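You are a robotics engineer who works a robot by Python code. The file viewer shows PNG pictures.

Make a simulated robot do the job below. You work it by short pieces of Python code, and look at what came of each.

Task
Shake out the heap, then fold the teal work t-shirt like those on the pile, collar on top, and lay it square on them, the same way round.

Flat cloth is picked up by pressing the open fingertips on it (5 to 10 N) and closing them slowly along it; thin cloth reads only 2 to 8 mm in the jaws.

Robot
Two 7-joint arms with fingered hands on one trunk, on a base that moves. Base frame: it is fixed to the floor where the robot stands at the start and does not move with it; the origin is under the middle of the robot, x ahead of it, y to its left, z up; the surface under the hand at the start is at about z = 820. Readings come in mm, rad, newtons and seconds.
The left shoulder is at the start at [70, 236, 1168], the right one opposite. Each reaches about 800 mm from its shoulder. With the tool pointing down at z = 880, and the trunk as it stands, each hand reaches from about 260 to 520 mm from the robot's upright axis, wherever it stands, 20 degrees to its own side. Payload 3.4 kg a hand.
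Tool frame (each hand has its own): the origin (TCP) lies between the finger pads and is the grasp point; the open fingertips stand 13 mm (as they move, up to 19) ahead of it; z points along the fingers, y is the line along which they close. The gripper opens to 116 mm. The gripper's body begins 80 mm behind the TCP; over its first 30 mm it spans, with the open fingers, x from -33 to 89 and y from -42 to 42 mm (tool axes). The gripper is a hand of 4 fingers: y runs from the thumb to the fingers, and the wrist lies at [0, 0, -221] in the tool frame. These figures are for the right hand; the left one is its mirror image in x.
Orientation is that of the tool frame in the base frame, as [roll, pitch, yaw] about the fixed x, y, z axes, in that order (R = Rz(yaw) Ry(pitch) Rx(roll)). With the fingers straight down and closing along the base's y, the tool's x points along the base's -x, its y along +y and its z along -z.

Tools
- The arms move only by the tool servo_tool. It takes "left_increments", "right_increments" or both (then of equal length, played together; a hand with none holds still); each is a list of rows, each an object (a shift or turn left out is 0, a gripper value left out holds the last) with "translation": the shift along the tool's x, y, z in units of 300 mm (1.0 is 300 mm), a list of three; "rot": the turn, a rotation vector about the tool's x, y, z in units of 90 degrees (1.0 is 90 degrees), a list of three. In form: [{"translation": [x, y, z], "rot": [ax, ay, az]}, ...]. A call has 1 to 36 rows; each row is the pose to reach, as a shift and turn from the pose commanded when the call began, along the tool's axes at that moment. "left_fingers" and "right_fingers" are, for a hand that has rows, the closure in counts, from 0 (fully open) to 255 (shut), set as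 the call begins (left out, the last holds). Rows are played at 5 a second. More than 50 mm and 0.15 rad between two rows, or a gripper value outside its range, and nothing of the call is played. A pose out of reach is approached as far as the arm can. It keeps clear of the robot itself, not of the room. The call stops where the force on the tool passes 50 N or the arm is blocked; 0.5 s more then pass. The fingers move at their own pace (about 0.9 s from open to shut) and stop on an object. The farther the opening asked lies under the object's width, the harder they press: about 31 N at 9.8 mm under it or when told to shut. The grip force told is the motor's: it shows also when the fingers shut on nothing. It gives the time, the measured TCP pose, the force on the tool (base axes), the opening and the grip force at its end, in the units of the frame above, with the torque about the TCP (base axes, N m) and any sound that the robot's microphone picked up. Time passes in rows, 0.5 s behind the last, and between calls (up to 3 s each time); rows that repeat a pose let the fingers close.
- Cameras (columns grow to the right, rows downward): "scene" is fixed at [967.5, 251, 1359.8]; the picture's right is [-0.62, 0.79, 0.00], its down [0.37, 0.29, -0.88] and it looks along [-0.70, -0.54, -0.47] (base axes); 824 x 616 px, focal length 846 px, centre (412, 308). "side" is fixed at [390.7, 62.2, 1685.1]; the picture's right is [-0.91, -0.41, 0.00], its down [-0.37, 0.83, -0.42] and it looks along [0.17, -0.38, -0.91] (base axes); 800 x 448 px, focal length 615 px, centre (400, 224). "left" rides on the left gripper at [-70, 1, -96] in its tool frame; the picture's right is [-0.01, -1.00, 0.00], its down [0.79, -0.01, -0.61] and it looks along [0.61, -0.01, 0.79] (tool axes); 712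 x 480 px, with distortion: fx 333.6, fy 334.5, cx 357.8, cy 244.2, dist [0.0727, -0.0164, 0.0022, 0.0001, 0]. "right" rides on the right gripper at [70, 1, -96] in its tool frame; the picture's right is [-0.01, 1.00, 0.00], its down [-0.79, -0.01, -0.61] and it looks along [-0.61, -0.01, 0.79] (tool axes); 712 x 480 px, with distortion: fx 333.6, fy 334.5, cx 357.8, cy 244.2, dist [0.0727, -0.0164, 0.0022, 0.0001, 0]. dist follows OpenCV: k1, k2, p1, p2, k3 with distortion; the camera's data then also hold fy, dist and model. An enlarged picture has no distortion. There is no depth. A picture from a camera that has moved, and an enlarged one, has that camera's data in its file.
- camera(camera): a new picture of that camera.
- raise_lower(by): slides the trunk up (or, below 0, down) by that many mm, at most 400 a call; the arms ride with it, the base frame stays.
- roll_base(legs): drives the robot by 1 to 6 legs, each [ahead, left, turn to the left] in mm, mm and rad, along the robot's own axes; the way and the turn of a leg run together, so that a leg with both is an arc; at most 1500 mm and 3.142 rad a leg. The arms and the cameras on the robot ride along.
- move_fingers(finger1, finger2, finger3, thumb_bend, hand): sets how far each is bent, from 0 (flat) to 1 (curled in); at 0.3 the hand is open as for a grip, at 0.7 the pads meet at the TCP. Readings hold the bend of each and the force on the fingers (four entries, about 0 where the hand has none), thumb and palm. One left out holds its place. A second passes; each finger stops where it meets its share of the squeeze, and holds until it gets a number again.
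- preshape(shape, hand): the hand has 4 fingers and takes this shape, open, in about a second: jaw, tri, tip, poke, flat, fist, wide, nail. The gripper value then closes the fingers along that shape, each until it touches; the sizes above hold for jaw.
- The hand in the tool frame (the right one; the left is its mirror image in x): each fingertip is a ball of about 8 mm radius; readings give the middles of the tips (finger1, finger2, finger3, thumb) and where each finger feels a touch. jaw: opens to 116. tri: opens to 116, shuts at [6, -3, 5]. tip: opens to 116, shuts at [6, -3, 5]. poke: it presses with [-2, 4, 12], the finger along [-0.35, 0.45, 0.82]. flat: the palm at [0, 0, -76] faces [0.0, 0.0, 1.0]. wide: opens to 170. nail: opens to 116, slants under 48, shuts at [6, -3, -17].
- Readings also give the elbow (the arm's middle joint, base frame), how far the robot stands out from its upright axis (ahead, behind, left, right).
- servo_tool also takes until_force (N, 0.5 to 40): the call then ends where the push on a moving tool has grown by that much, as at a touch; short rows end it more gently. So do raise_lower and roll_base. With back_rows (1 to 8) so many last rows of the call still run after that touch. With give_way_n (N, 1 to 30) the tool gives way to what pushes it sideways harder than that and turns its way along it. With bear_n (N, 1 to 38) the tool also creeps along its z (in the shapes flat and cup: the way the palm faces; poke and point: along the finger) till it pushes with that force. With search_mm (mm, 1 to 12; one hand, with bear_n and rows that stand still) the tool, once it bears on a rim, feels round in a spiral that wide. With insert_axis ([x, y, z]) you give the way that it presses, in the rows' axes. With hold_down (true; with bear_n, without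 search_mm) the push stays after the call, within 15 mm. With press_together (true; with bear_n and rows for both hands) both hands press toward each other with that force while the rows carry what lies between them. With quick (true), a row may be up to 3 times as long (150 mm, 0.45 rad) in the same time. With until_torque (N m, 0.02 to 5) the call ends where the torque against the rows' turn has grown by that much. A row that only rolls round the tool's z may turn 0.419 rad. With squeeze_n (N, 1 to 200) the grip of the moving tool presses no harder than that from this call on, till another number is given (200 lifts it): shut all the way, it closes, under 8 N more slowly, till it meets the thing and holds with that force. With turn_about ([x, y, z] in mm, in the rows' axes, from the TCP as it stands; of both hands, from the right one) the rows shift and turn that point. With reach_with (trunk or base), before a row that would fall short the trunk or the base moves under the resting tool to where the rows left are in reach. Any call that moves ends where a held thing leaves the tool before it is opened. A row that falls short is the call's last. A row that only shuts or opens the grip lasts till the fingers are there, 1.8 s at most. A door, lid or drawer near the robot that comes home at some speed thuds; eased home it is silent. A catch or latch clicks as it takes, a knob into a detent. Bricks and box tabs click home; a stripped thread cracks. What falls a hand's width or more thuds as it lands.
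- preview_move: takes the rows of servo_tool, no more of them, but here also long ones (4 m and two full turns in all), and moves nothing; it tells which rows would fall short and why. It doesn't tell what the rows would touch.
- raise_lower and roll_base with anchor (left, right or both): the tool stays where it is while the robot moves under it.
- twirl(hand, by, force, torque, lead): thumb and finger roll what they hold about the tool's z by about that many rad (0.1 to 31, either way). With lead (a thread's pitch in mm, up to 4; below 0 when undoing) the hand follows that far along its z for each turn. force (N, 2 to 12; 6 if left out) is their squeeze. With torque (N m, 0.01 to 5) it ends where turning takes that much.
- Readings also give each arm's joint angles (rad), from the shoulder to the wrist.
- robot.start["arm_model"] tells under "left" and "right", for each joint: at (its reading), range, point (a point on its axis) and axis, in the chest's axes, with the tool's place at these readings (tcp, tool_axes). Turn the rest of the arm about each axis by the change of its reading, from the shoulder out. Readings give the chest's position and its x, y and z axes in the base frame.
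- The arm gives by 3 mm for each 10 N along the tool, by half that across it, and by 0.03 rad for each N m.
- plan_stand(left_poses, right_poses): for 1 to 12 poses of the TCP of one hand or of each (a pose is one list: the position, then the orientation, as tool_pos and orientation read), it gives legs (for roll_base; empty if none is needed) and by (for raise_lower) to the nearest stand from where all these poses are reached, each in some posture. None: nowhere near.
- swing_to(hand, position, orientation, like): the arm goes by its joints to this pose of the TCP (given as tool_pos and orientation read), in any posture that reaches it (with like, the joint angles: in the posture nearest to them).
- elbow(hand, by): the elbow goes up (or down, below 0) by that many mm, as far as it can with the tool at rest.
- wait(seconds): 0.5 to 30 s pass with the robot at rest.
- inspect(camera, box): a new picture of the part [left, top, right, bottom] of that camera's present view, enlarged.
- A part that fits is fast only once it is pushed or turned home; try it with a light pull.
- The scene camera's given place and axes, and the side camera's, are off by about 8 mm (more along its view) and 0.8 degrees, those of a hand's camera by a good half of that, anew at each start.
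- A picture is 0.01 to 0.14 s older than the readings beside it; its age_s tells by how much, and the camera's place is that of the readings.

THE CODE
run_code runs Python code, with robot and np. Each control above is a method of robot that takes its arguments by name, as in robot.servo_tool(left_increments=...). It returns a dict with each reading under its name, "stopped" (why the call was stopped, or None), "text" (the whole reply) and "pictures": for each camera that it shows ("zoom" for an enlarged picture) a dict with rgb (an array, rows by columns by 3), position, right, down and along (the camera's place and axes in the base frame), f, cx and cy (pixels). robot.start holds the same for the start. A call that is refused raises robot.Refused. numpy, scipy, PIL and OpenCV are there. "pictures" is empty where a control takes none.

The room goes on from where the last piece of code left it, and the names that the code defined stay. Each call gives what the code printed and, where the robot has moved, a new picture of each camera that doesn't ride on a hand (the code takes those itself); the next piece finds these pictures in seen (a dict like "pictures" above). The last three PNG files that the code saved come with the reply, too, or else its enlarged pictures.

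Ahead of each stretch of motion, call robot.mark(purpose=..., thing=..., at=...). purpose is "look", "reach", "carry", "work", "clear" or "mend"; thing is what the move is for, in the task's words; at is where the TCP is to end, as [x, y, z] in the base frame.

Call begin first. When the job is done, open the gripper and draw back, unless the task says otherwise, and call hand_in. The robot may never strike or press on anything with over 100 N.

Request:
begin()

```text
The code runs in /workdir/runs/start0.
clock: 0.0
left_tool_pos: [483.5, 77.1, 1151.8]
left_orientation: [3.14, 0.0, 3.142]
left_ft_force: [0.0, 0.0, 0.0]
left_torque: [0.0, 0.0, 0.0]
left_gripper_width: 115.9
left_grip_force: 0.0
left_shape: jaw
left_bend: [0.3, 0.3, 0.3, 0.3]
left_finger forces: [0.1, 0.1, 0.0, 0.1, 0.0, 0.1]
left_fingertips: [[-18.6, 65.8, 5.5], [18.7, 66.7, 5.0], [18.7, -65.9, 4.5], [-19.2, -66.2, 4.2]]
left_joint angles: [1.812, 0.351, -1.244, 1.358, -1.421, 2.011, -0.494]
left_elbow: [326.0, 305.0, 1241.0]
right_tool_pos: [374.9, -291.9, 1164.3]
right_orientation: [-3.142, 0.0, 3.14]
right_ft_force: [0.0, 0.0, 0.0]
right_torque: [0.0, 0.0, 0.0]
right_gripper_width: 115.9
right_grip_force: 0.0
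right_shape: jaw
right_bend: [0.3, 0.3, 0.3, 0.3]
right_finger forces: [0.0, 0.0, 0.0, 0.0, 0.0, 0.0]
right_fingertips: [[18.8, 66.1, 3.8], [-18.5, 66.7, 4.5], [-18.8, -65.6, 4.8], [19.0, -66.2, 5.2]]
right_joint angles: [-0.028, 2.309, 0.419, 1.93, -0.759, 1.588, 2.115]
right_elbow: [102.0, -430.0, 1360.0]
trunk travel left (down, up): [-675.0, 265.0]
robot x, y, heading: [-2.2, -3.1, -0.0]
stands out: [580.0, 260.0, 380.0, 510.0]
chest position: [2.9, -0.9, 1168.3]
chest axes: [[1.0, 0.0, -0.0025], [0.0, 1.0, 0.0008], [0.0025, -0.0008, 1.0]]
at 0 s; pictures: scene, side
```

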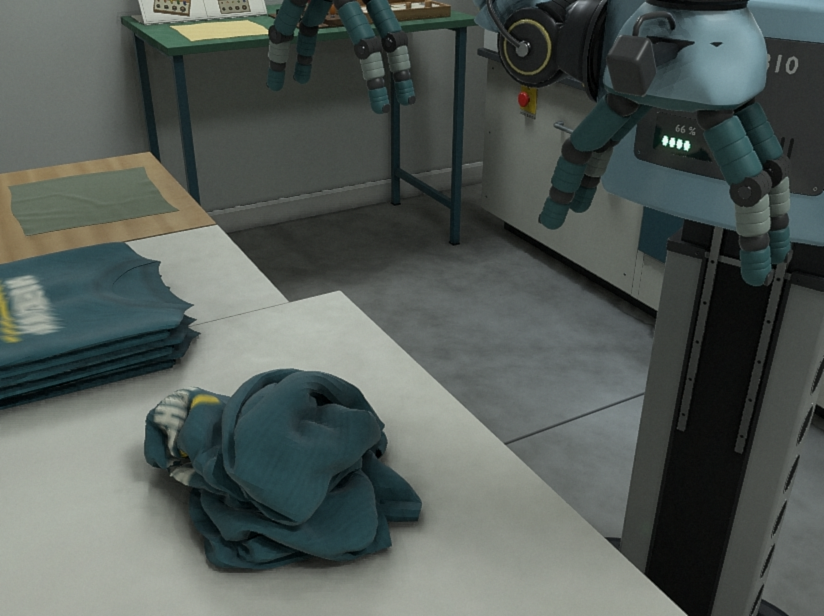

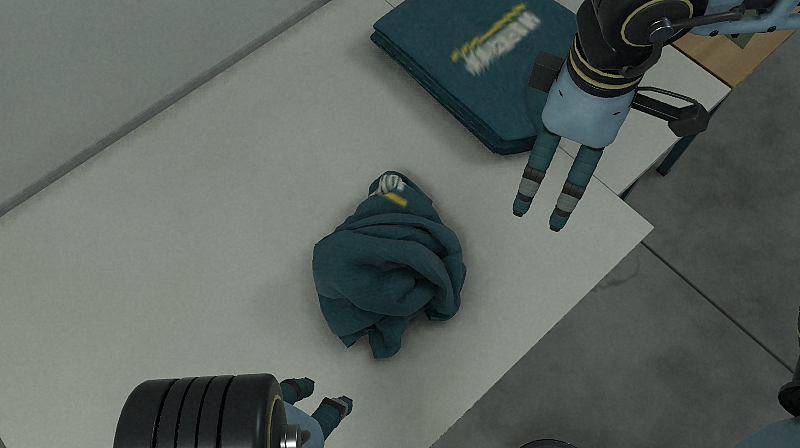

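```python
import numpy as np, cv2
from PIL import Image
print(robot.start.keys())
for c in ['left','right']:
    r=robot.camera(camera=c)
    p=r['pictures'][c]
    print({k:v for k,v in p.items() if k!='rgb'})
    Image.fromarray(p['rgb']).save(f'{c}.png')
print(robot.start['arm_model'])
print({k:v for k,v in robot.start['pictures']['side'].items() if k!='rgb'})
print({k:v for k,v in robot.start['pictures']['scene'].items() if k!='rgb'})
```

```text
dict_keys(['stopped', 'text', 'clock', 'left_tool_pos', 'left_orientation', 'left_ft_force', 'left_torque', 'left_gripper_width', 'left_grip_force', 'left_shape', 'left_bend', 'left_finger forces', 'left_fingertips', 'left_joint angles', 'left_elbow', 'right_tool_pos', 'right_orientation', 'right_ft_force', 'right_torque', 'right_gripper_width', 'right_grip_force', 'right_shape', 'right_bend', 'right_finger forces', 'right_fingertips', 'right_joint angles', 'right_elbow', 'trunk travel left (down, up)', 'robot x, y, heading', 'stands out', 'chest position', 'chest axes', 'pictures', 'arm_model'])
{'position': array([ 552.1,   78.1, 1248.2]), 'right': array([ 0.0097, -1.    , -0.0014]), 'down': array([-0.7941, -0.0086,  0.6077]), 'along': array([-0.6077, -0.0048, -0.7941]), 'f': 333.6, 'cx': 357.8, 'cy': 244.2, 'fy': 334.5, 'dist': array([ 0.0727, -0.0164,  0.0022,  0.0001,  0.    ]), 'model': 'radial', 'age_s': 0.109}
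{'position': array([ 305.9, -291.6, 1261.2]), 'right': array([1.070e-02, 9.999e-01, 2.000e-04]), 'down': array([ 0.7952, -0.0086,  0.6064]), 'along': array([ 0.6064, -0.0063, -0.7952]), 'f': 333.6, 'cx': 357.8, 'cy': 244.2, 'fy': 334.5, 'dist': array([ 0.0727, -0.0164,  0.0022,  0.0001,  0.    ]), 'model': 'radial', 'age_s': 0.095}
{'left': {'at': [1.81183, 0.35133, -1.24512, 1.35752, -1.42122, 2.01132, -0.49323], 'range': [[-1.15192, 2.96706], [-0.40143, 2.56563], [-2.56563, 2.56563], [0.03491, 2.51327], [-2.86234, 2.86234], [-2.00713, 2.00713], [-3.00197, 3.00197]], 'point': [[67.1, 170.1, 0.1], [67.1, 237.0, 0.1], [141.9, 265.3, 18.6], [323.2, 305.7, 73.1], [388.7, 243.4, 118.7], [476.8, 79.1, 207.2], [477.0, 79.1, 152.2]], 'axis': [[0.0, -1.0, 0.0008], [-0.2411, 0.0008, 0.9705], [-0.9112, -0.3443, -0.2261], [0.3353, -0.3012, -0.8927], [-0.4267, 0.7962, -0.4289], [0.8805, 0.474, 0.0039], [-0.0047, 0.0006, 1.0]], 'slides': [False, False, False, False, False, False, False], 'tcp': [477.8, 79.0, -14.2], 'tool_axes': [[-1.0, -0.0006, -0.0047], [-0.0006, 1.0, -0.0006], [0.0047, -0.0006, -1.0]]}, 'right': {'at': [-0.02862, 2.30942, 0.41818, 1.93103, -0.75974, 1.58808, 2.11534], 'range': [[-1.15192, 2.96706], [-0.40143, 2.56563], [-2.56563, 2.56563], [0.03491, 2.51327], [-2.86234, 2.86234], [-2.00713, 2.00713], [-3.00197, 3.00197]], 'point': [[67.1, -168.3, 0.4], [67.1, -235.2, 0.4], [68.5, -295.8, 55.7], [98.3, -429.4, 192.6], [191.2, -396.3, 215.5], [367.9, -289.7, 219.8], [368.2, -289.8, 164.8]], 'axis': [[0.0, -1.0, 0.0008], [-0.9997, 0.0, 0.0261], [0.0175, -0.7389, 0.6736], [-0.3884, 0.6157, 0.6856], [0.856, 0.5166, 0.021], [-0.5166, 0.8562, -0.0042], [0.0054, -0.0017, -1.0]], 'slides': [False, False, False, False, False, False, False], 'tcp': [369.1, -290.1, -1.6], 'tool_axes':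 [[-1.0, 0.0017, -0.0054], [0.0017, 1.0, -0.0017], [0.0054, -0.0017, -1.0]]}}
{'position': array([ 390.7,   62.2, 1685.1]), 'right': array([-0.9111, -0.4122,  0.    ]), 'down': array([-0.3746,  0.8281, -0.4171]), 'along': array([ 0.1719, -0.3801, -0.9088]), 'f': 615.4, 'cx': 400.0, 'cy': 224.0, 'age_s': 0.106}
{'position': array([ 967.5,  251. , 1359.8]), 'right': array([-0.6156,  0.7881,  0.    ]), 'down': array([ 0.3685,  0.2879, -0.8839]), 'along': array([-0.6966, -0.5441, -0.4676]), 'f': 846.2, 'cx': 412.0, 'cy': 308.0, 'age_s': 0.109}
at 0 s; pictures: left.png, right.png
```

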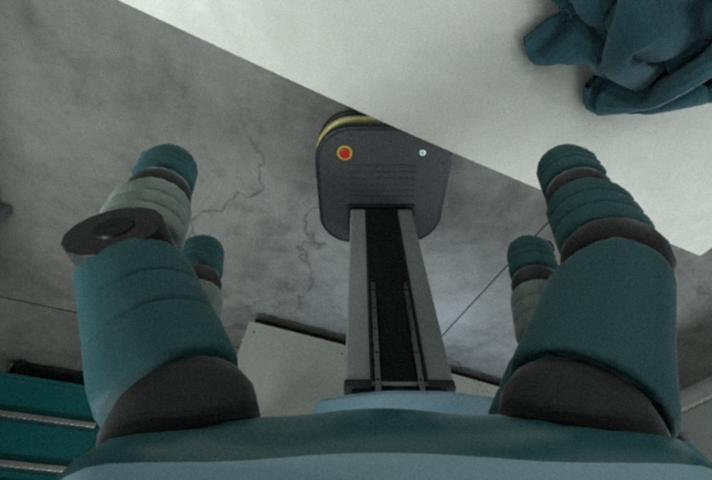

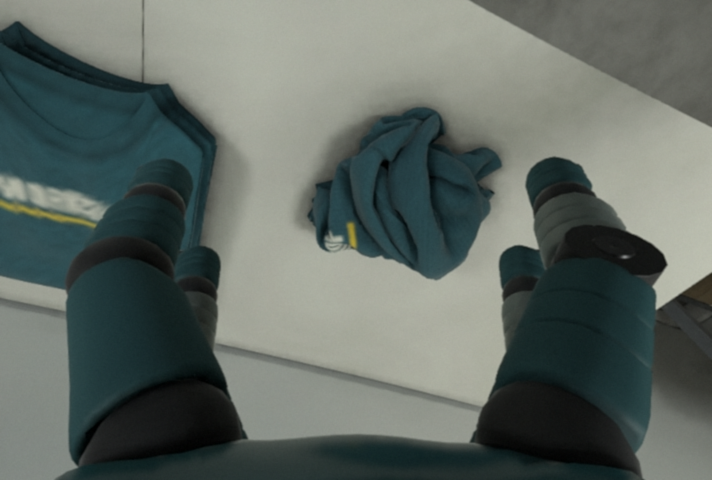

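```python
import numpy as np, cv2
from PIL import Image, ImageDraw
def proj(p,P):
    P=np.asarray(P,float); d=P-np.asarray(p['position'])
    z=d@np.asarray(p['along']); x=d@np.asarray(p['right'])/z; y=d@np.asarray(p['down'])/z
    if 'dist' in p and p['dist'] is not None:
        k1,k2,p1,p2,k3=p['dist']; r2=x*x+y*y; s=1+k1*r2+k2*r2*r2+k3*r2**3
        bad=r2>3
        x,y=x*s+2*p1*x*y+p2*(r2+2*x*x), y*s+p1*(r2+2*y*y)+2*p2*x*y
        x=np.where(bad,1e3,x)
    u=p['cx']+p['f']*x; v=p['cy']+p.get('fy',p['f'])*y
    u=np.where(z>0,u,-1e4)
    return np.stack([u,v],-1)
def ray(p,uv):
    x=(uv[0]-p['cx'])/p['f']; y=(uv[1]-p['cy'])/p.get('fy',p['f'])
    if 'dist' in p and p['dist'] is not None:
        x,y=cv2.undistortPoints(np.array([[[x,y]]],float),np.eye(3),np.array(p['dist'],float))[0,0]
    d=np.asarray(p['along'])+x*np.asarray(p['right'])+y*np.asarray(p['down'])
    return np.asarray(p['position'],float),d/np.linalg.norm(d)
def unproj(p,uv,z=820):
    o,d=ray(p,uv); return o+d*(z-o[2])/d[2]
def tri(*pu):
    A=np.zeros((3,3));b=np.zeros(3)
    for p,uv in pu:
        o,d=ray(p,uv);M=np.eye(3)-np.outer(d,d);A+=M;b+=M@o
    X=np.linalg.solve(A,b)
    return X,[round(float(np.linalg.norm(np.cross(X-ray(p,uv)[0],ray(p,uv)[1]))),1) for p,uv in pu]
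def ortho(p,xr=(-100,1200),yr=(-1100,700),z=820,s=0.6,grid=100,gain=1.3):
    # image up=+x, left=+y
    H=int((xr[1]-xr[0])*s);W=int((yr[1]-yr[0])*s)
    X,Y=np.meshgrid(xr[1]-np.arange(H)/s,yr[1]-np.arange(W)/s,indexing='ij')
    uv=proj(p,np.stack([X,Y,np.full_like(X,z)],-1)).astype(np.float32)
    im=cv2.remap(np.ascontiguousarray(p['rgb']),uv[...,0],uv[...,1],cv2.INTER_CUBIC)
    im=np.clip(im.astype(float)*gain,0,255).astype(np.uint8)
    I=Image.fromarray(im);D=ImageDraw.Draw(I,'RGBA')
    if grid:
        for x in np.arange(np.ceil(xr[0]/grid)*grid,xr[1],grid):
            v=(xr[1]-x)*s;D.line([(0,v),(W,v)],fill=(255,0,0,60));D.text((2,v),str(int(x)),fill=(255,255,0,255))
        for y in np.arange(np.ceil(yr[0]/grid)*grid,yr[1],grid):
            u=(yr[1]-y)*s;D.line([(u,0),(u,H)],fill=(255,0,0,60));D.text((u,2),str(int(y)),fill=(255,255,0,255))
    return I
def cam(c): return robot.camera(camera=c)['pictures'][c]
P0={c:cam(c) for c in ['scene','side','left','right']}
for c in ['scene','side','right']:
    ortho(P0[c]).save(f'o_{c}.png')
```

```text
at 0 s; pictures: o_scene.png, o_side.png, o_right.png
```

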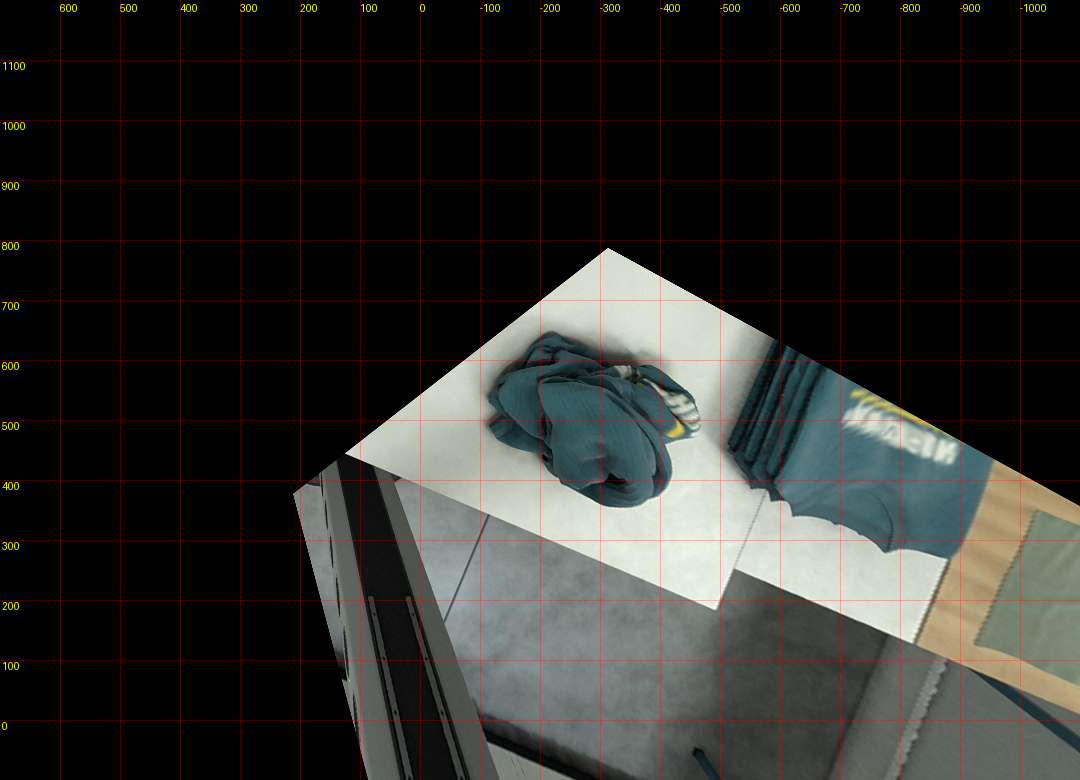

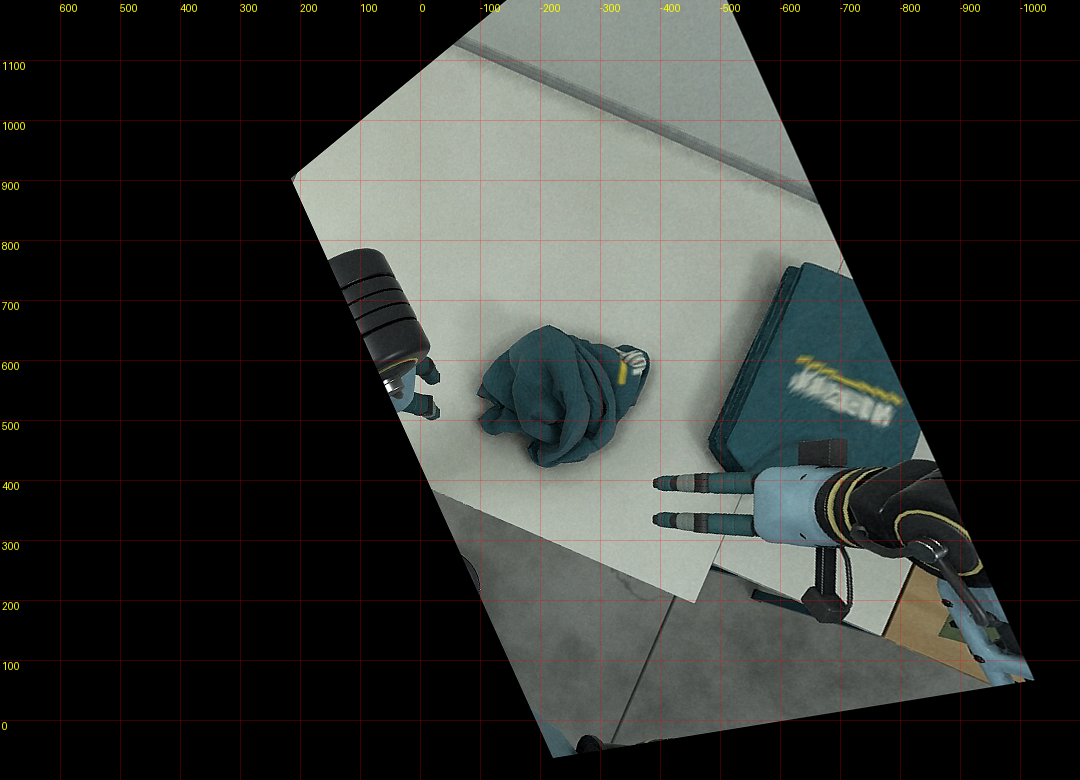

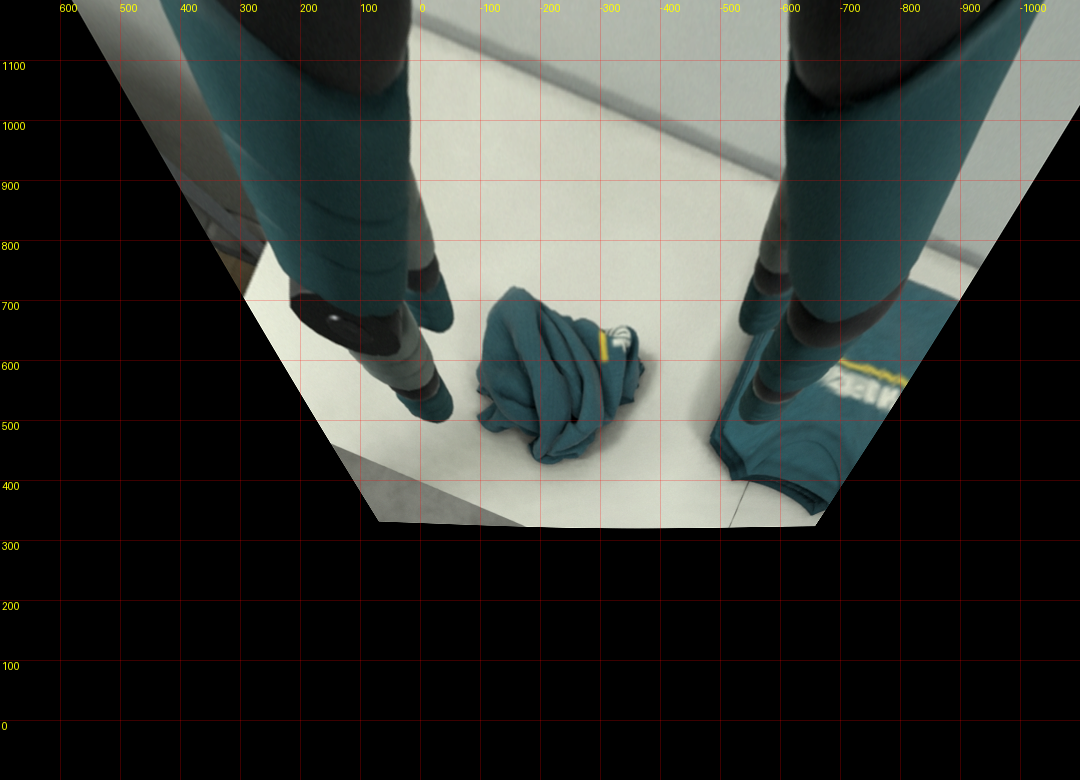

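```python
z1=robot.inspect(camera='scene',box=[0,200,260,420])['pictures']['zoom']
z2=robot.inspect(camera='side',box=[350,0,640,180])['pictures']['zoom']
z3=robot.inspect(camera='right',box=[0,0,260,330])['pictures']['zoom']
print(z1['rgb'].shape,z2['rgb'].shape,z3['rgb'].shape)
```

```text
(616, 824, 3) (448, 800, 3) (481, 712, 3)
at 0 s; pictures: 008_zoom.png, 009_zoom.png, 010_zoom.png
```

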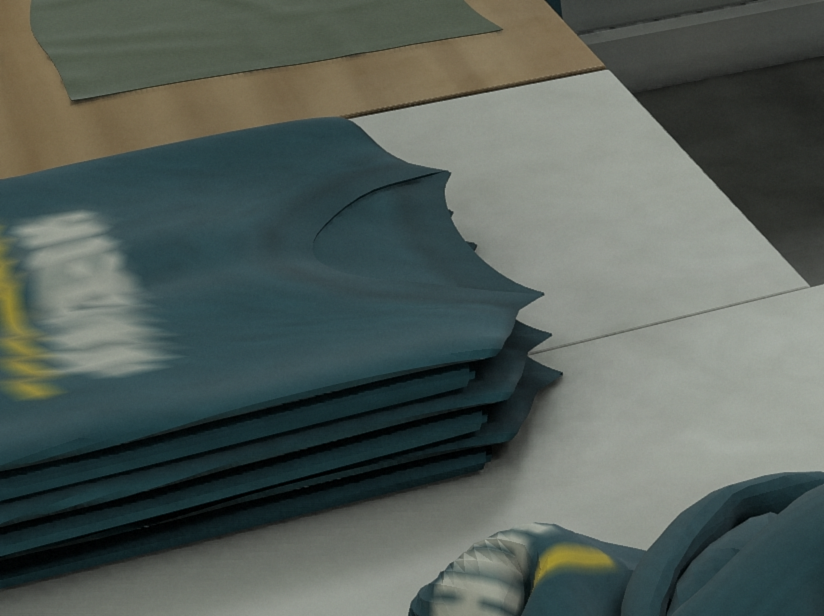

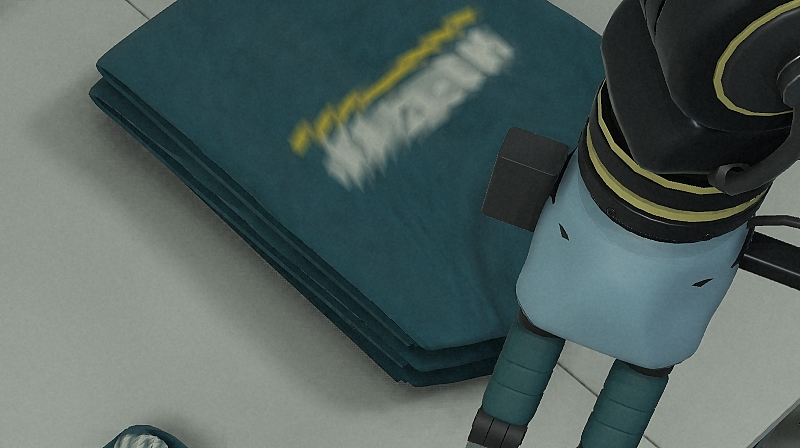

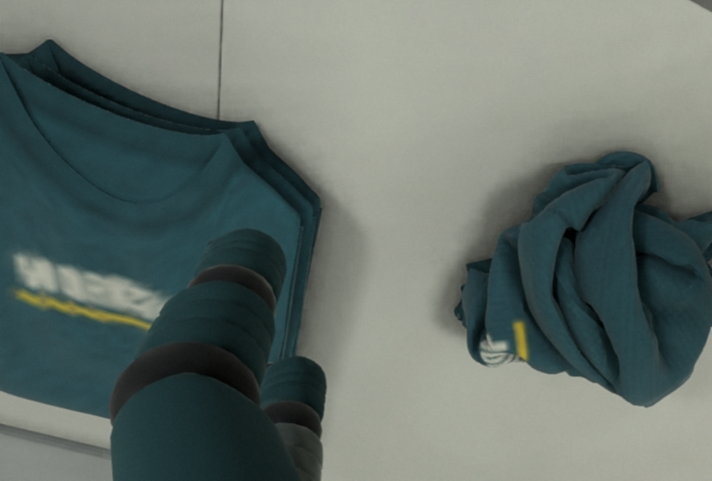

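```python
h1=robot.inspect(camera='scene',box=[125,350,445,590])['pictures']['zoom']
h2=robot.inspect(camera='side',box=[280,155,500,375])['pictures']['zoom']
h3=robot.inspect(camera='right',box=[290,90,520,290])['pictures']['zoom']
```

```text
at 0 s; pictures: 011_zoom.png, 012_zoom.png, 013_zoom.png
```

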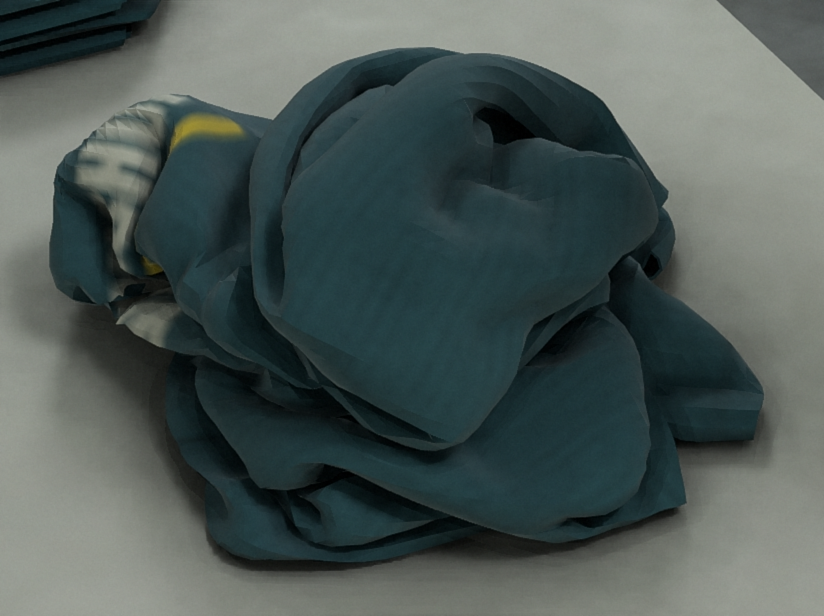

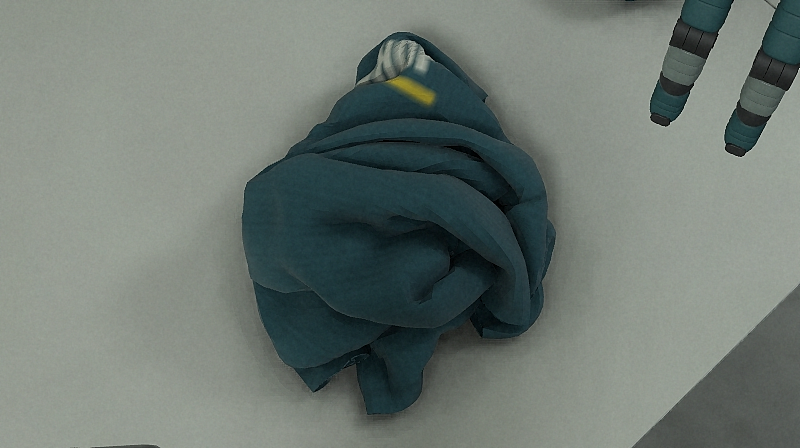

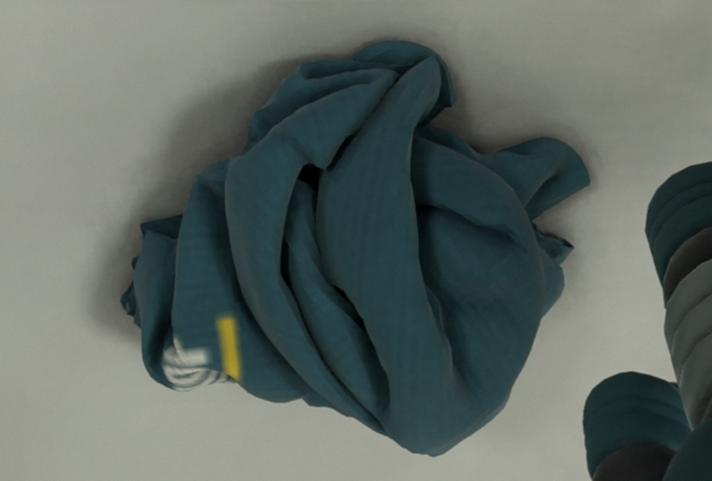

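```python
print('neck L',tri((z1,(543,294)),(z3,(224,135))))
print('neck R',tri((z1,(449,173)),(z3,(3,53))))
print('shoulder L',tri((z1,(490,358)),(z3,(300,213)),(z2,(420,347))))
print('bottom neck L',tri((z1,(562,374)),(z3,(254,122))))
print('table corner',tri((P0['scene'],(340,291)),(P0['side'],(653,228))))
print('sleeve',tri((h1,(755,438)),(h2,(368,414)),(h3,(590,183))))
print('corner',tri((h1,(685,503)),(h2,(314,391)),(h3,(573,248))))
print('heap top',tri((h1,(450,447)),(h2,(247,183)),(h3,(435,455))))
print('heap hole',tri((h1,(490,120)),(h2,(495,270)),(h3,(312,177))))
for n,p,uv in [('side',P0['side'],(653,228)),('side',P0['side'],(432,445)),('right',P0['right'],(472,0)),('right',P0['right'],(711,126)),('left',P0['left'],(120,0)),('left',P0['left'],(705,255)),('scene',P0['scene'],(340,291)),('scene',P0['scene'],(688,615)),('side back',P0['side'],(0,216)),('side back',P0['side'],(330,0)),('right back',P0['right'],(217,347)),('right back',P0['right'],(478,410)),('right left edge',P0['right'],(657,305)),('right left edge',P0['right'],(711,268))]:
    print(n,unproj(p,uv).round())
```

```text
neck L (array([ 402.55828936, -523.10074698,  872.65414927]), [7.0, 7.0])
neck R (array([ 349.89270409, -655.95406661,  872.06677782]), [9.2, 9.2])
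shoulder L (array([ 460.14426624, -478.89831087,  878.21153688]), [11.6, 5.2, 6.7])
bottom neck L (array([ 402.18686856, -517.43880557,  834.40403046]), [6.9, 6.9])
table corner (array([ 203.47926759, -458.21934648,  832.20950774]), [11.2, 11.2])
sleeve (array([502.0494366 , -98.38802146, 833.50337014]), [5.6, 5.7, 0.4])
corner (array([542.64243522, -97.66123916, 833.83499069]), [5.1, 6.1, 1.1])
heap top (array([ 627.83538125, -169.36905989,  901.54957674]), [35.3, 18.3, 18.3])
heap hole (array([ 469.30872908, -242.36664183,  879.37698764]), [17.6, 34.5, 18.1])
side [ 196. -454.  820.]
side [383. -23. 820.]
right [ 323. -172.  820.]
right [461. 148. 820.]
left [531. 317. 820.]
left [ 210. -467.  820.]
scene [ 186. -489.  820.]
scene [445. 126. 820.]
side back [1127.  -56.  820.]
side back [ 861. -663.  820.]
right back [ 912. -596.  820.]
right back [1178.    7.  820.]
right left edge [786. 251. 820.]
right left edge [697. 289. 820.]
at 0 s; pictures: none, as the robot has not moved
```

```python
def zoom(c,box,name=None,gain=1.6):
    p=robot.inspect(camera=c,box=[int(b) for b in box])['pictures']['zoom']
    im=(255*np.clip(p['rgb']/255*gain,0,1)**0.85).astype(np.uint8)
    if name: Image.fromarray(im).save(name)
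    return p
a=zoom('scene',[310,440,450,560],'a.png',2)
b=zoom('side',[320,290,455,366],'b.png',2)
c=zoom('right',[290,160,410,260],'c.png',2)
```

```text
at 0 s; pictures: a.png, b.png, c.png
```

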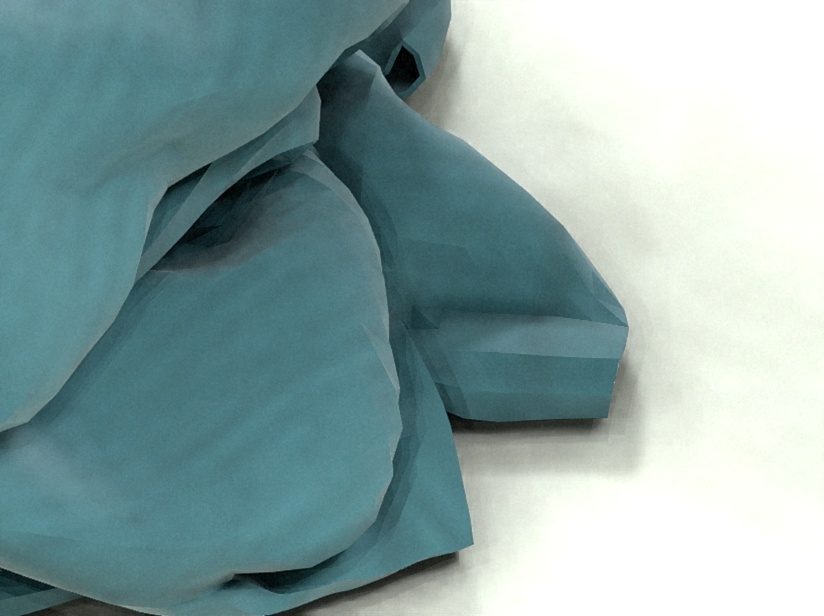

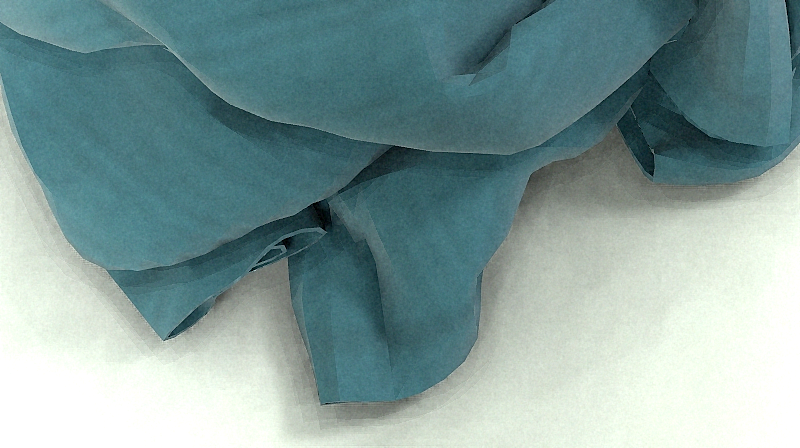

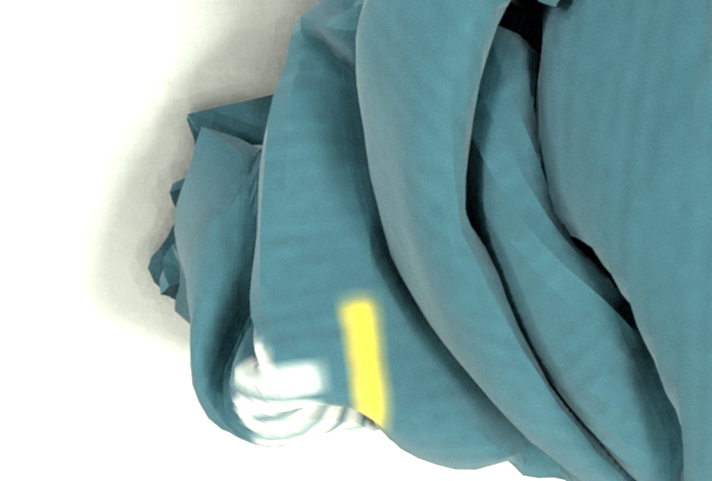

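```python
a2=zoom('left',[510,0,712,136],'a.png',2)
b2=zoom('scene',[130,370,270,500],'b.png',2)
c2=zoom('left',[200,60,560,420],'c.png',1.6)
```

```text
at 0 s; pictures: a.png, b.png, c.png
```

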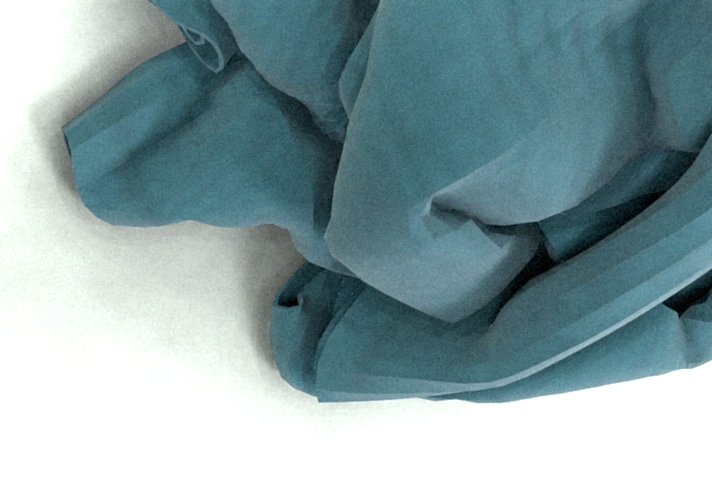

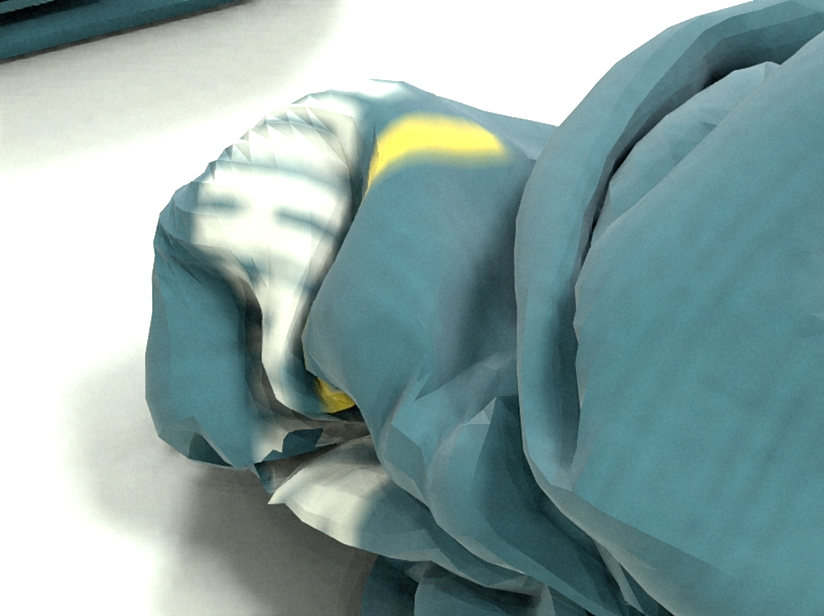

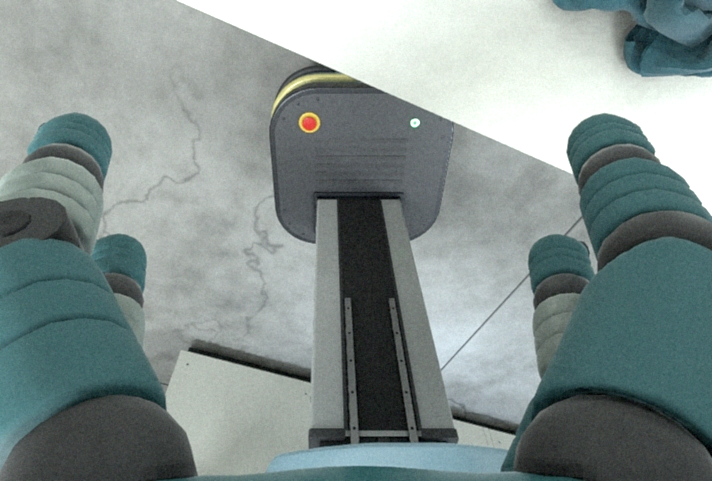

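```python
S,L,Rr,Sd=P0['scene'],P0['left'],P0['right'],P0['side']
print('rail+y',tri((S,(740,452)),(L,(374,283))))
print('rail-y',tri((S,(681,430)),(L,(406,283))))
Image.fromarray(robot.inspect(camera='scene',box=[560,0,824,330])['pictures']['zoom']['rgb']).save('a.png')
Image.fromarray(robot.inspect(camera='left',box=[280,340,500,450])['pictures']['zoom']['rgb']).save('b.png')
from scipy.spatial.transform import Rotation as Rot
st=robot.start
for h in ['left','right']:
    R=Rot.from_euler('xyz',st[h+'_orientation']).as_matrix()
    T=np.array(st[h+'_tool_pos'])+np.array(st[h+'_fingertips'])@R.T
    print(h,T.round(), proj(S,T).round(), proj(Sd,T).round())
for pts in [((0,216),(330,0))]:
    pass
print(unproj(L,(345,152),200),unproj(L,(318,150),200),unproj(L,(451,152),200),unproj(L,(350,110),100))
```

```text
rail+y (array([-14.99926982,  35.71479886, 662.62232926]), [1.9, 1.9])
rail-y (array([ -5.95824178, -41.54615837, 669.46327402]), [0.1, 0.1])
left [[ 502.  143. 1146.]
 [ 465.  144. 1147.]
 [ 465.   11. 1147.]
 [ 503.   11. 1147.]] [[765. 283.]
 [787. 261.]
 [588. 211.]
 [560. 227.]] [[227. 546.]
 [268. 569.]
 [345. 406.]
 [306. 387.]]
right [[ 356. -226. 1161.]
 [ 394. -225. 1160.]
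 [ 394. -358. 1159.]
 [ 356. -358. 1159.]] [[413. 105.]
 [387. 115.]
 [282.  93.]
 [309.  86.]] [[559. 217.]
 [522. 203.]
 [564.  99.]
 [600. 111.]]
[126.69911841 117.1240835  200.        ] [132.23989467 204.51093383 200.        ] [ 128.80518914 -226.54143234  200.        ] [228.39797266 102.26633717 100.        ]
at 0 s; pictures: a.png, b.png
```

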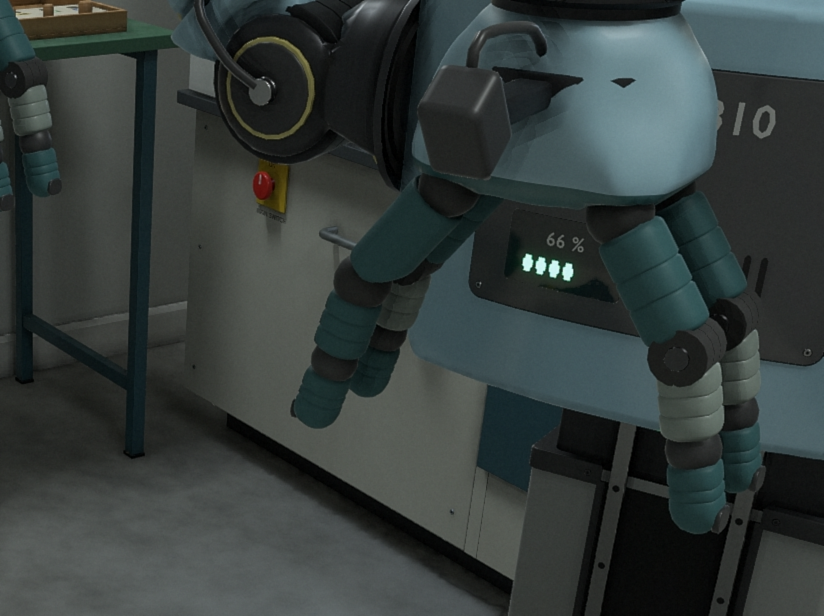

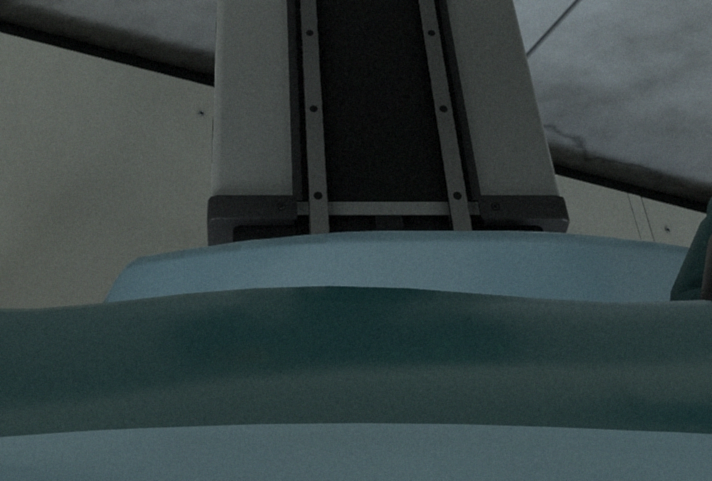

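```python
src='''
import numpy as np, cv2
from scipy.spatial.transform import Rotation as Rot, Slerp
from scipy.interpolate import CubicSpline, PchipInterpolator
from scipy.optimize import least_squares
TH=np.radians(-23.0)
RT=Rot.from_euler('z',TH)
def W(u,v=None,z=None):
    p=np.array([u,v,z],float) if v is not None else np.asarray(u,float)
    return RT.apply(p)
def T(p): return RT.inv().apply(np.asarray(p,float))
def ori(yaw=0,tilt=0,side=0,tdir=0):
    """table frame. yaw 0: fingers down, tool x=-v, tool y=-u (closing along u).
    tilt: fingers lean towards direction tdir (deg from +u). side: lean towards +v"""
    R0=Rot.from_matrix(np.array([[0,-1,0],[-1,0,0],[0,0,-1]],float).T)
    a=np.radians(tdir); ax=np.array([np.sin(a),-np.cos(a),0])
    return RT*Rot.from_rotvec(ax*np.radians(tilt))*Rot.from_euler('x',side,degrees=True)*Rot.from_euler('z',yaw,degrees=True)*R0
'''
exec(src)
ST=dict(robot.start); CMD={}
def upd(r):
    for k,v in r.items():
        if k not in('pictures','text'): ST[k]=v
    return r
def meas(h): return np.array(ST[h+'_tool_pos'],float),Rot.from_euler('xyz',ST[h+'_orientation'])
def cur(h): return CMD.get(h) or meas(h)
def show(r=None):
    s=ST
    print('t',s['clock'],'stop',s['stopped'],'base',T([*s['robot x, y, heading'][:2],0])[:2].round(),round(np.degrees(s['robot x, y, heading'][2]-TH),1),'chest z',s['chest position'][2])
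    for h in('left','right'):
        p,R=meas(h); Rt=(RT.inv()*R).as_matrix()
        print(' ',h,T(p).round(1),'z',Rt[:,2].round(2),'y',Rt[:,1].round(2),'F',T(s[h+'_ft_force']).round(1),'w',s[h+'_gripper_width'],'g',s[h+'_grip_force'],'ff',s[h+'_finger forces'],'\n     q',np.round(s[h+'_joint angles'],2),'elb',T(s[h+'_elbow']).round())
def mkrows(h,poses):
    p0,R0=cur(h)
    return [{'translation':(R0.inv().apply(p-p0)/300).tolist(),'rot':((R0.inv()*R).as_rotvec()/(np.pi/2)).tolist()} for p,R in poses]
def curve(h,wps,start=None):
    """wps: list of (table pos, Rot or None). dense smooth curve"""
    p0,R0=start or cur(h); P=[p0];Rs=[R0]
    for p,R in wps:
        P.append(W(p) if p is not None else P[-1]); Rs.append(R if R is not None else Rs[-1])
    P=np.array(P)
    d=np.array([max(np.linalg.norm(P[i+1]-P[i]),330*(Rs[i].inv()*Rs[i+1]).magnitude(),1e-3) for i in range(len(P)-1)])
    s=np.r_[0,np.cumsum(d)]
    f=PchipInterpolator(s,P) if len(P)>2 else (lambda t:P[0]+np.outer(np.atleast_1d(t)/s[-1],P[1]-P[0]))
    sl=Slerp(s,Rot.concatenate(Rs))
    t=np.linspace(0,s[-1],400); Pp=f(t); Rr=sl(np.clip(t,0,s[-1]))
    dd=np.maximum(np.linalg.norm(np.diff(Pp,axis=0),axis=1),330*(Rr[:-1].inv()*Rr[1:]).magnitude())+1e-9
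    L=np.r_[0,np.cumsum(dd)]
    def at(a):
        tt=float(np.clip(np.interp(a*L[-1],L,t),0,s[-1])); return np.array(f(tt)).reshape(3),sl(tt)
    return at,L[-1]
def prof(n,ramp=2):
    w=np.array([min(1,(i+1)/(ramp+1),(n-i)/(ramp+1)) for i in range(n)]); return np.cumsum(w)/w.sum()
def plan(left=None,right=None,step=45,ramp=2,n=None):
    cs={h:curve(h,w) for h,w in(('left',left),('right',right)) if w}
    Lm=max(c[1] for c in cs.values())
    if n is None:
        n=1
        while np.diff(np.r_[0,prof(n,ramp)]).max()*Lm>step: n+=1
    return {h:[c[0](a) for a in prof(n,ramp)] for h,c in cs.items()}
def preview(pl):
    n=len(next(iter(pl.values()))); idx=np.unique(np.linspace(0,n-1,min(n,36)).round().astype(int))
    r=robot.preview_move(**{h+'_increments':mkrows(h,[ps[i] for i in idx]) for h,ps in pl.items()})
    print(n,'rows;',r['text'][:900]); return r
def play(pl,lf=None,rf=None,quiet=False,**kw):
    n=len(next(iter(pl.values()))); k=int(np.ceil(n/36)); b=np.linspace(0,n,k+1).round().astype(int)
    for i in range(k):
        a={h+'_increments':mkrows(h,ps[b[i]:b[i+1]]) for h,ps in pl.items()}
        if lf is not None:a['left_fingers']=int(lf)
        if rf is not None:a['right_fingers']=int(rf)
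        r=upd(robot.servo_tool(**a,**kw))
        for h,ps in pl.items():
            tgt=ps[b[i+1]-1]; m=meas(h); e=np.linalg.norm(tgt[0]-m[0])
            if r['stopped'] or 'bear_n' in kw or e>6 or (tgt[1].inv()*m[1]).magnitude()>0.06:
                CMD.pop(h,None)
                if not r['stopped'] and 'bear_n' not in kw: print('!!',h,'off by',round(e,1))
            else: CMD[h]=tgt
        if r['stopped']: break
    if not quiet: show()
    return r
def hold(hs,n): return {h:[cur(h)]*n for h in hs}
def drive(u,v,head=0,**kw):
    x,y,a=ST['robot x, y, heading']; tgt=W(u,v,0)[:2]; th=np.radians(head)+TH-a
    d=Rot.from_euler('z',-a).apply([tgt[0]-x,tgt[1]-y,0])[:2]
    if abs(th)>1e-3:
        M=np.array([[np.sin(th),-(1-np.cos(th))],[1-np.cos(th),np.sin(th)]])/th; d=np.linalg.solve(M,d)
    r=upd(robot.roll_base(legs=[[float(d[0]),float(d[1]),float(th)]],**kw)); CMD.clear(); show(); return r
def trunk(by,**kw):
    r=upd(robot.raise_lower(by=float(by),**kw)); CMD.clear(); show(); return r
def mark(purpose,thing,p): robot.mark(purpose=purpose,thing=thing,at=[round(float(a)) for a in W(p)])
AM=robot.start['arm_model']
def fk(h,q):
    m=AM[h]; R=np.eye(3); t=np.zeros(3); pts=[]
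    for i in range(7):
        a=np.array(m['axis'][i]);a=a/np.linalg.norm(a);p=np.array(m['point'][i])
        pts.append(R@p+t)
        Ri=Rot.from_rotvec(a*(q[i]-m['at'][i])).as_matrix(); t=R@(p-Ri@p)+t; R=R@Ri
    return R@np.array(m['tcp'])+t,R@np.array(m['tool_axes']).T,np.array(pts)
def ik(h,p,R,stand,q0=None,tries=6):
    """p table pos, R base-frame Rot, stand=(u,v,head,chestz)"""
    Rc=Rot.from_euler('z',stand[2],degrees=True); pc=Rc.inv().apply(np.array(p,float)-[stand[0]+4,stand[1],stand[3]]); Rm=(Rc.inv()*RT.inv()*R).as_matrix()
    lo,hi=np.array(AM[h]['range']).T; lo=lo+.03;hi=hi-.03; best=None; rng=np.random.default_rng(0)
    for k in range(tries):
        qs=np.clip(np.array(q0 if q0 is not None else ST[h+'_joint angles']),lo+1e-3,hi-1e-3) if k==0 else rng.uniform(lo,hi)
        def f(q):
            a,b,_=fk(h,q); return np.r_[a-pc,200*Rot.from_matrix(b@Rm.T).as_rotvec(),0.3*(q-qs)]
        s=least_squares(f,qs,bounds=(lo,hi),max_nfev=60); e=np.linalg.norm(s.fun[:6])
        if best is None or e<best[0]: best=(e,s.x)
        if e<1: break
    return round(best[0],1),best[1].round(2)
for h in('left','right'):
    a,b,pts=fk(h,AM[h]['at']); print(np.linalg.norm(pts[3]-pts[1]),np.linalg.norm(pts[5]-pts[3]),np.linalg.norm(a-pts[5]))
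for cz in (1050,1120,1168):
  for tilt in (0,20,35,50):
    ok=[d for d in range(500,860,20) if ik('left',(d,300,825),ori(0,tilt),(0,0,0,cz),tries=2)[0]<2]
    print(cz,tilt,ok[-1] if ok else None)
print('trunk',[unproj(S,(612,196),z).round() for z in(960,1000,1040)],[unproj(L,(400,393),z).round() for z in(960,1000,1040)])
```

```text
275.01981746776 304.83328230362247 221.40228092772665
275.00530903966194 304.8607715006966 221.40361333998143
1050 0 640
1050 20 720
1050 35 760
1050 50 800
1120 0 640
1120 20 700
1120 35 760
1120 50 780
1168 0 620
1168 20 700
1168 35 740
1168 50 780
trunk [array([ -48., -200.,  960.]), array([  53., -155., 1000.]), array([ 155., -110., 1040.])] [array([ 32.,   6., 960.]), array([ 104.,   16., 1000.]), array([ 176.,   26., 1040.])]
at 0 s; pictures: none, as the robot has not moved
```

```python
mark('reach','heap (teal t-shirt)',(555,230,1152))
r=drive(70,150,0)
def orthoT(p,ur=(250,1100),vr=(-450,620),z=820,s=0.95,grid=100,gain=1.45):
    H=int((ur[1]-ur[0])*s);Wd=int((vr[1]-vr[0])*s)
    X,Y=np.meshgrid(ur[1]-np.arange(H)/s,vr[1]-np.arange(Wd)/s,indexing='ij')
    P=RT.apply(np.stack([X,Y,np.full_like(X,z)],-1).reshape(-1,3)).reshape(H,Wd,3)
    uv=proj(p,P).astype(np.float32)
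    im=cv2.remap(np.ascontiguousarray(p['rgb']),uv[...,0],uv[...,1],cv2.INTER_CUBIC)
    im=(255*np.clip(im/255*gain,0,1)**0.8).astype(np.uint8)
    I=Image.fromarray(im);D=ImageDraw.Draw(I,'RGBA')
    if grid:
        for x in np.arange(np.ceil(ur[0]/grid)*grid,ur[1],grid):
            v=(ur[1]-x)*s;D.line([(0,v),(Wd,v)],fill=(255,0,0,55));D.text((2,v),str(int(x)),fill=(255,60,0,255))
        for y in np.arange(np.ceil(vr[0]/grid)*grid,vr[1],grid):
            u=(vr[1]-y)*s;D.line([(u,0),(u,H)],fill=(255,0,0,55));D.text((u+2,2),str(int(y)),fill=(255,60,0,255))
    return I
def save(p,name,gain=1.45): Image.fromarray((255*np.clip(p['rgb']/255*gain,0,1)**0.8).astype(np.uint8)).save(name)
LOG=[]
def snap(cs=('scene','side','left','right')):
    d={c:cam(c) for c in cs}; LOG.append((dict(ST),d)); return d
LOG.append((dict(robot.start),P0))
P1=snap()
save(P1['left'],'a.png');save(P1['right'],'b.png');orthoT(P1['side']).save('c.png')
```

```text
t 2.4 stop None base [ 75. 153.] -0.5 chest z 1168.3
  left [ 556.5  228.8 1152.1] z [ 0.  0. -1.] y [0. 1. 0.] F [-0.1 -0.2 -0.3] w 115.9 g 0.0 ff [0.0, 0.1, 0.1, 0.1, 0.0, 0.1] 
     q [ 1.81  0.35 -1.25  1.36 -1.42  2.01 -0.49] elb [ 400.  457. 1241.]
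  right [ 446.6 -139.9 1164.5] z [ 0.  0. -1.] y [0.01 1.   0.  ] F [-0.4  0.4 -0.4] w 115.9 g 0.0 ff [0.0, 0.0, 0.1, 0.1, 0.0, 0.0] 
     q [-0.03  2.31  0.42  1.93 -0.76  1.59  2.12] elb [ 173. -277. 1360.]
at 2 s; pictures: scene, side, a.png, b.png, c.png
```

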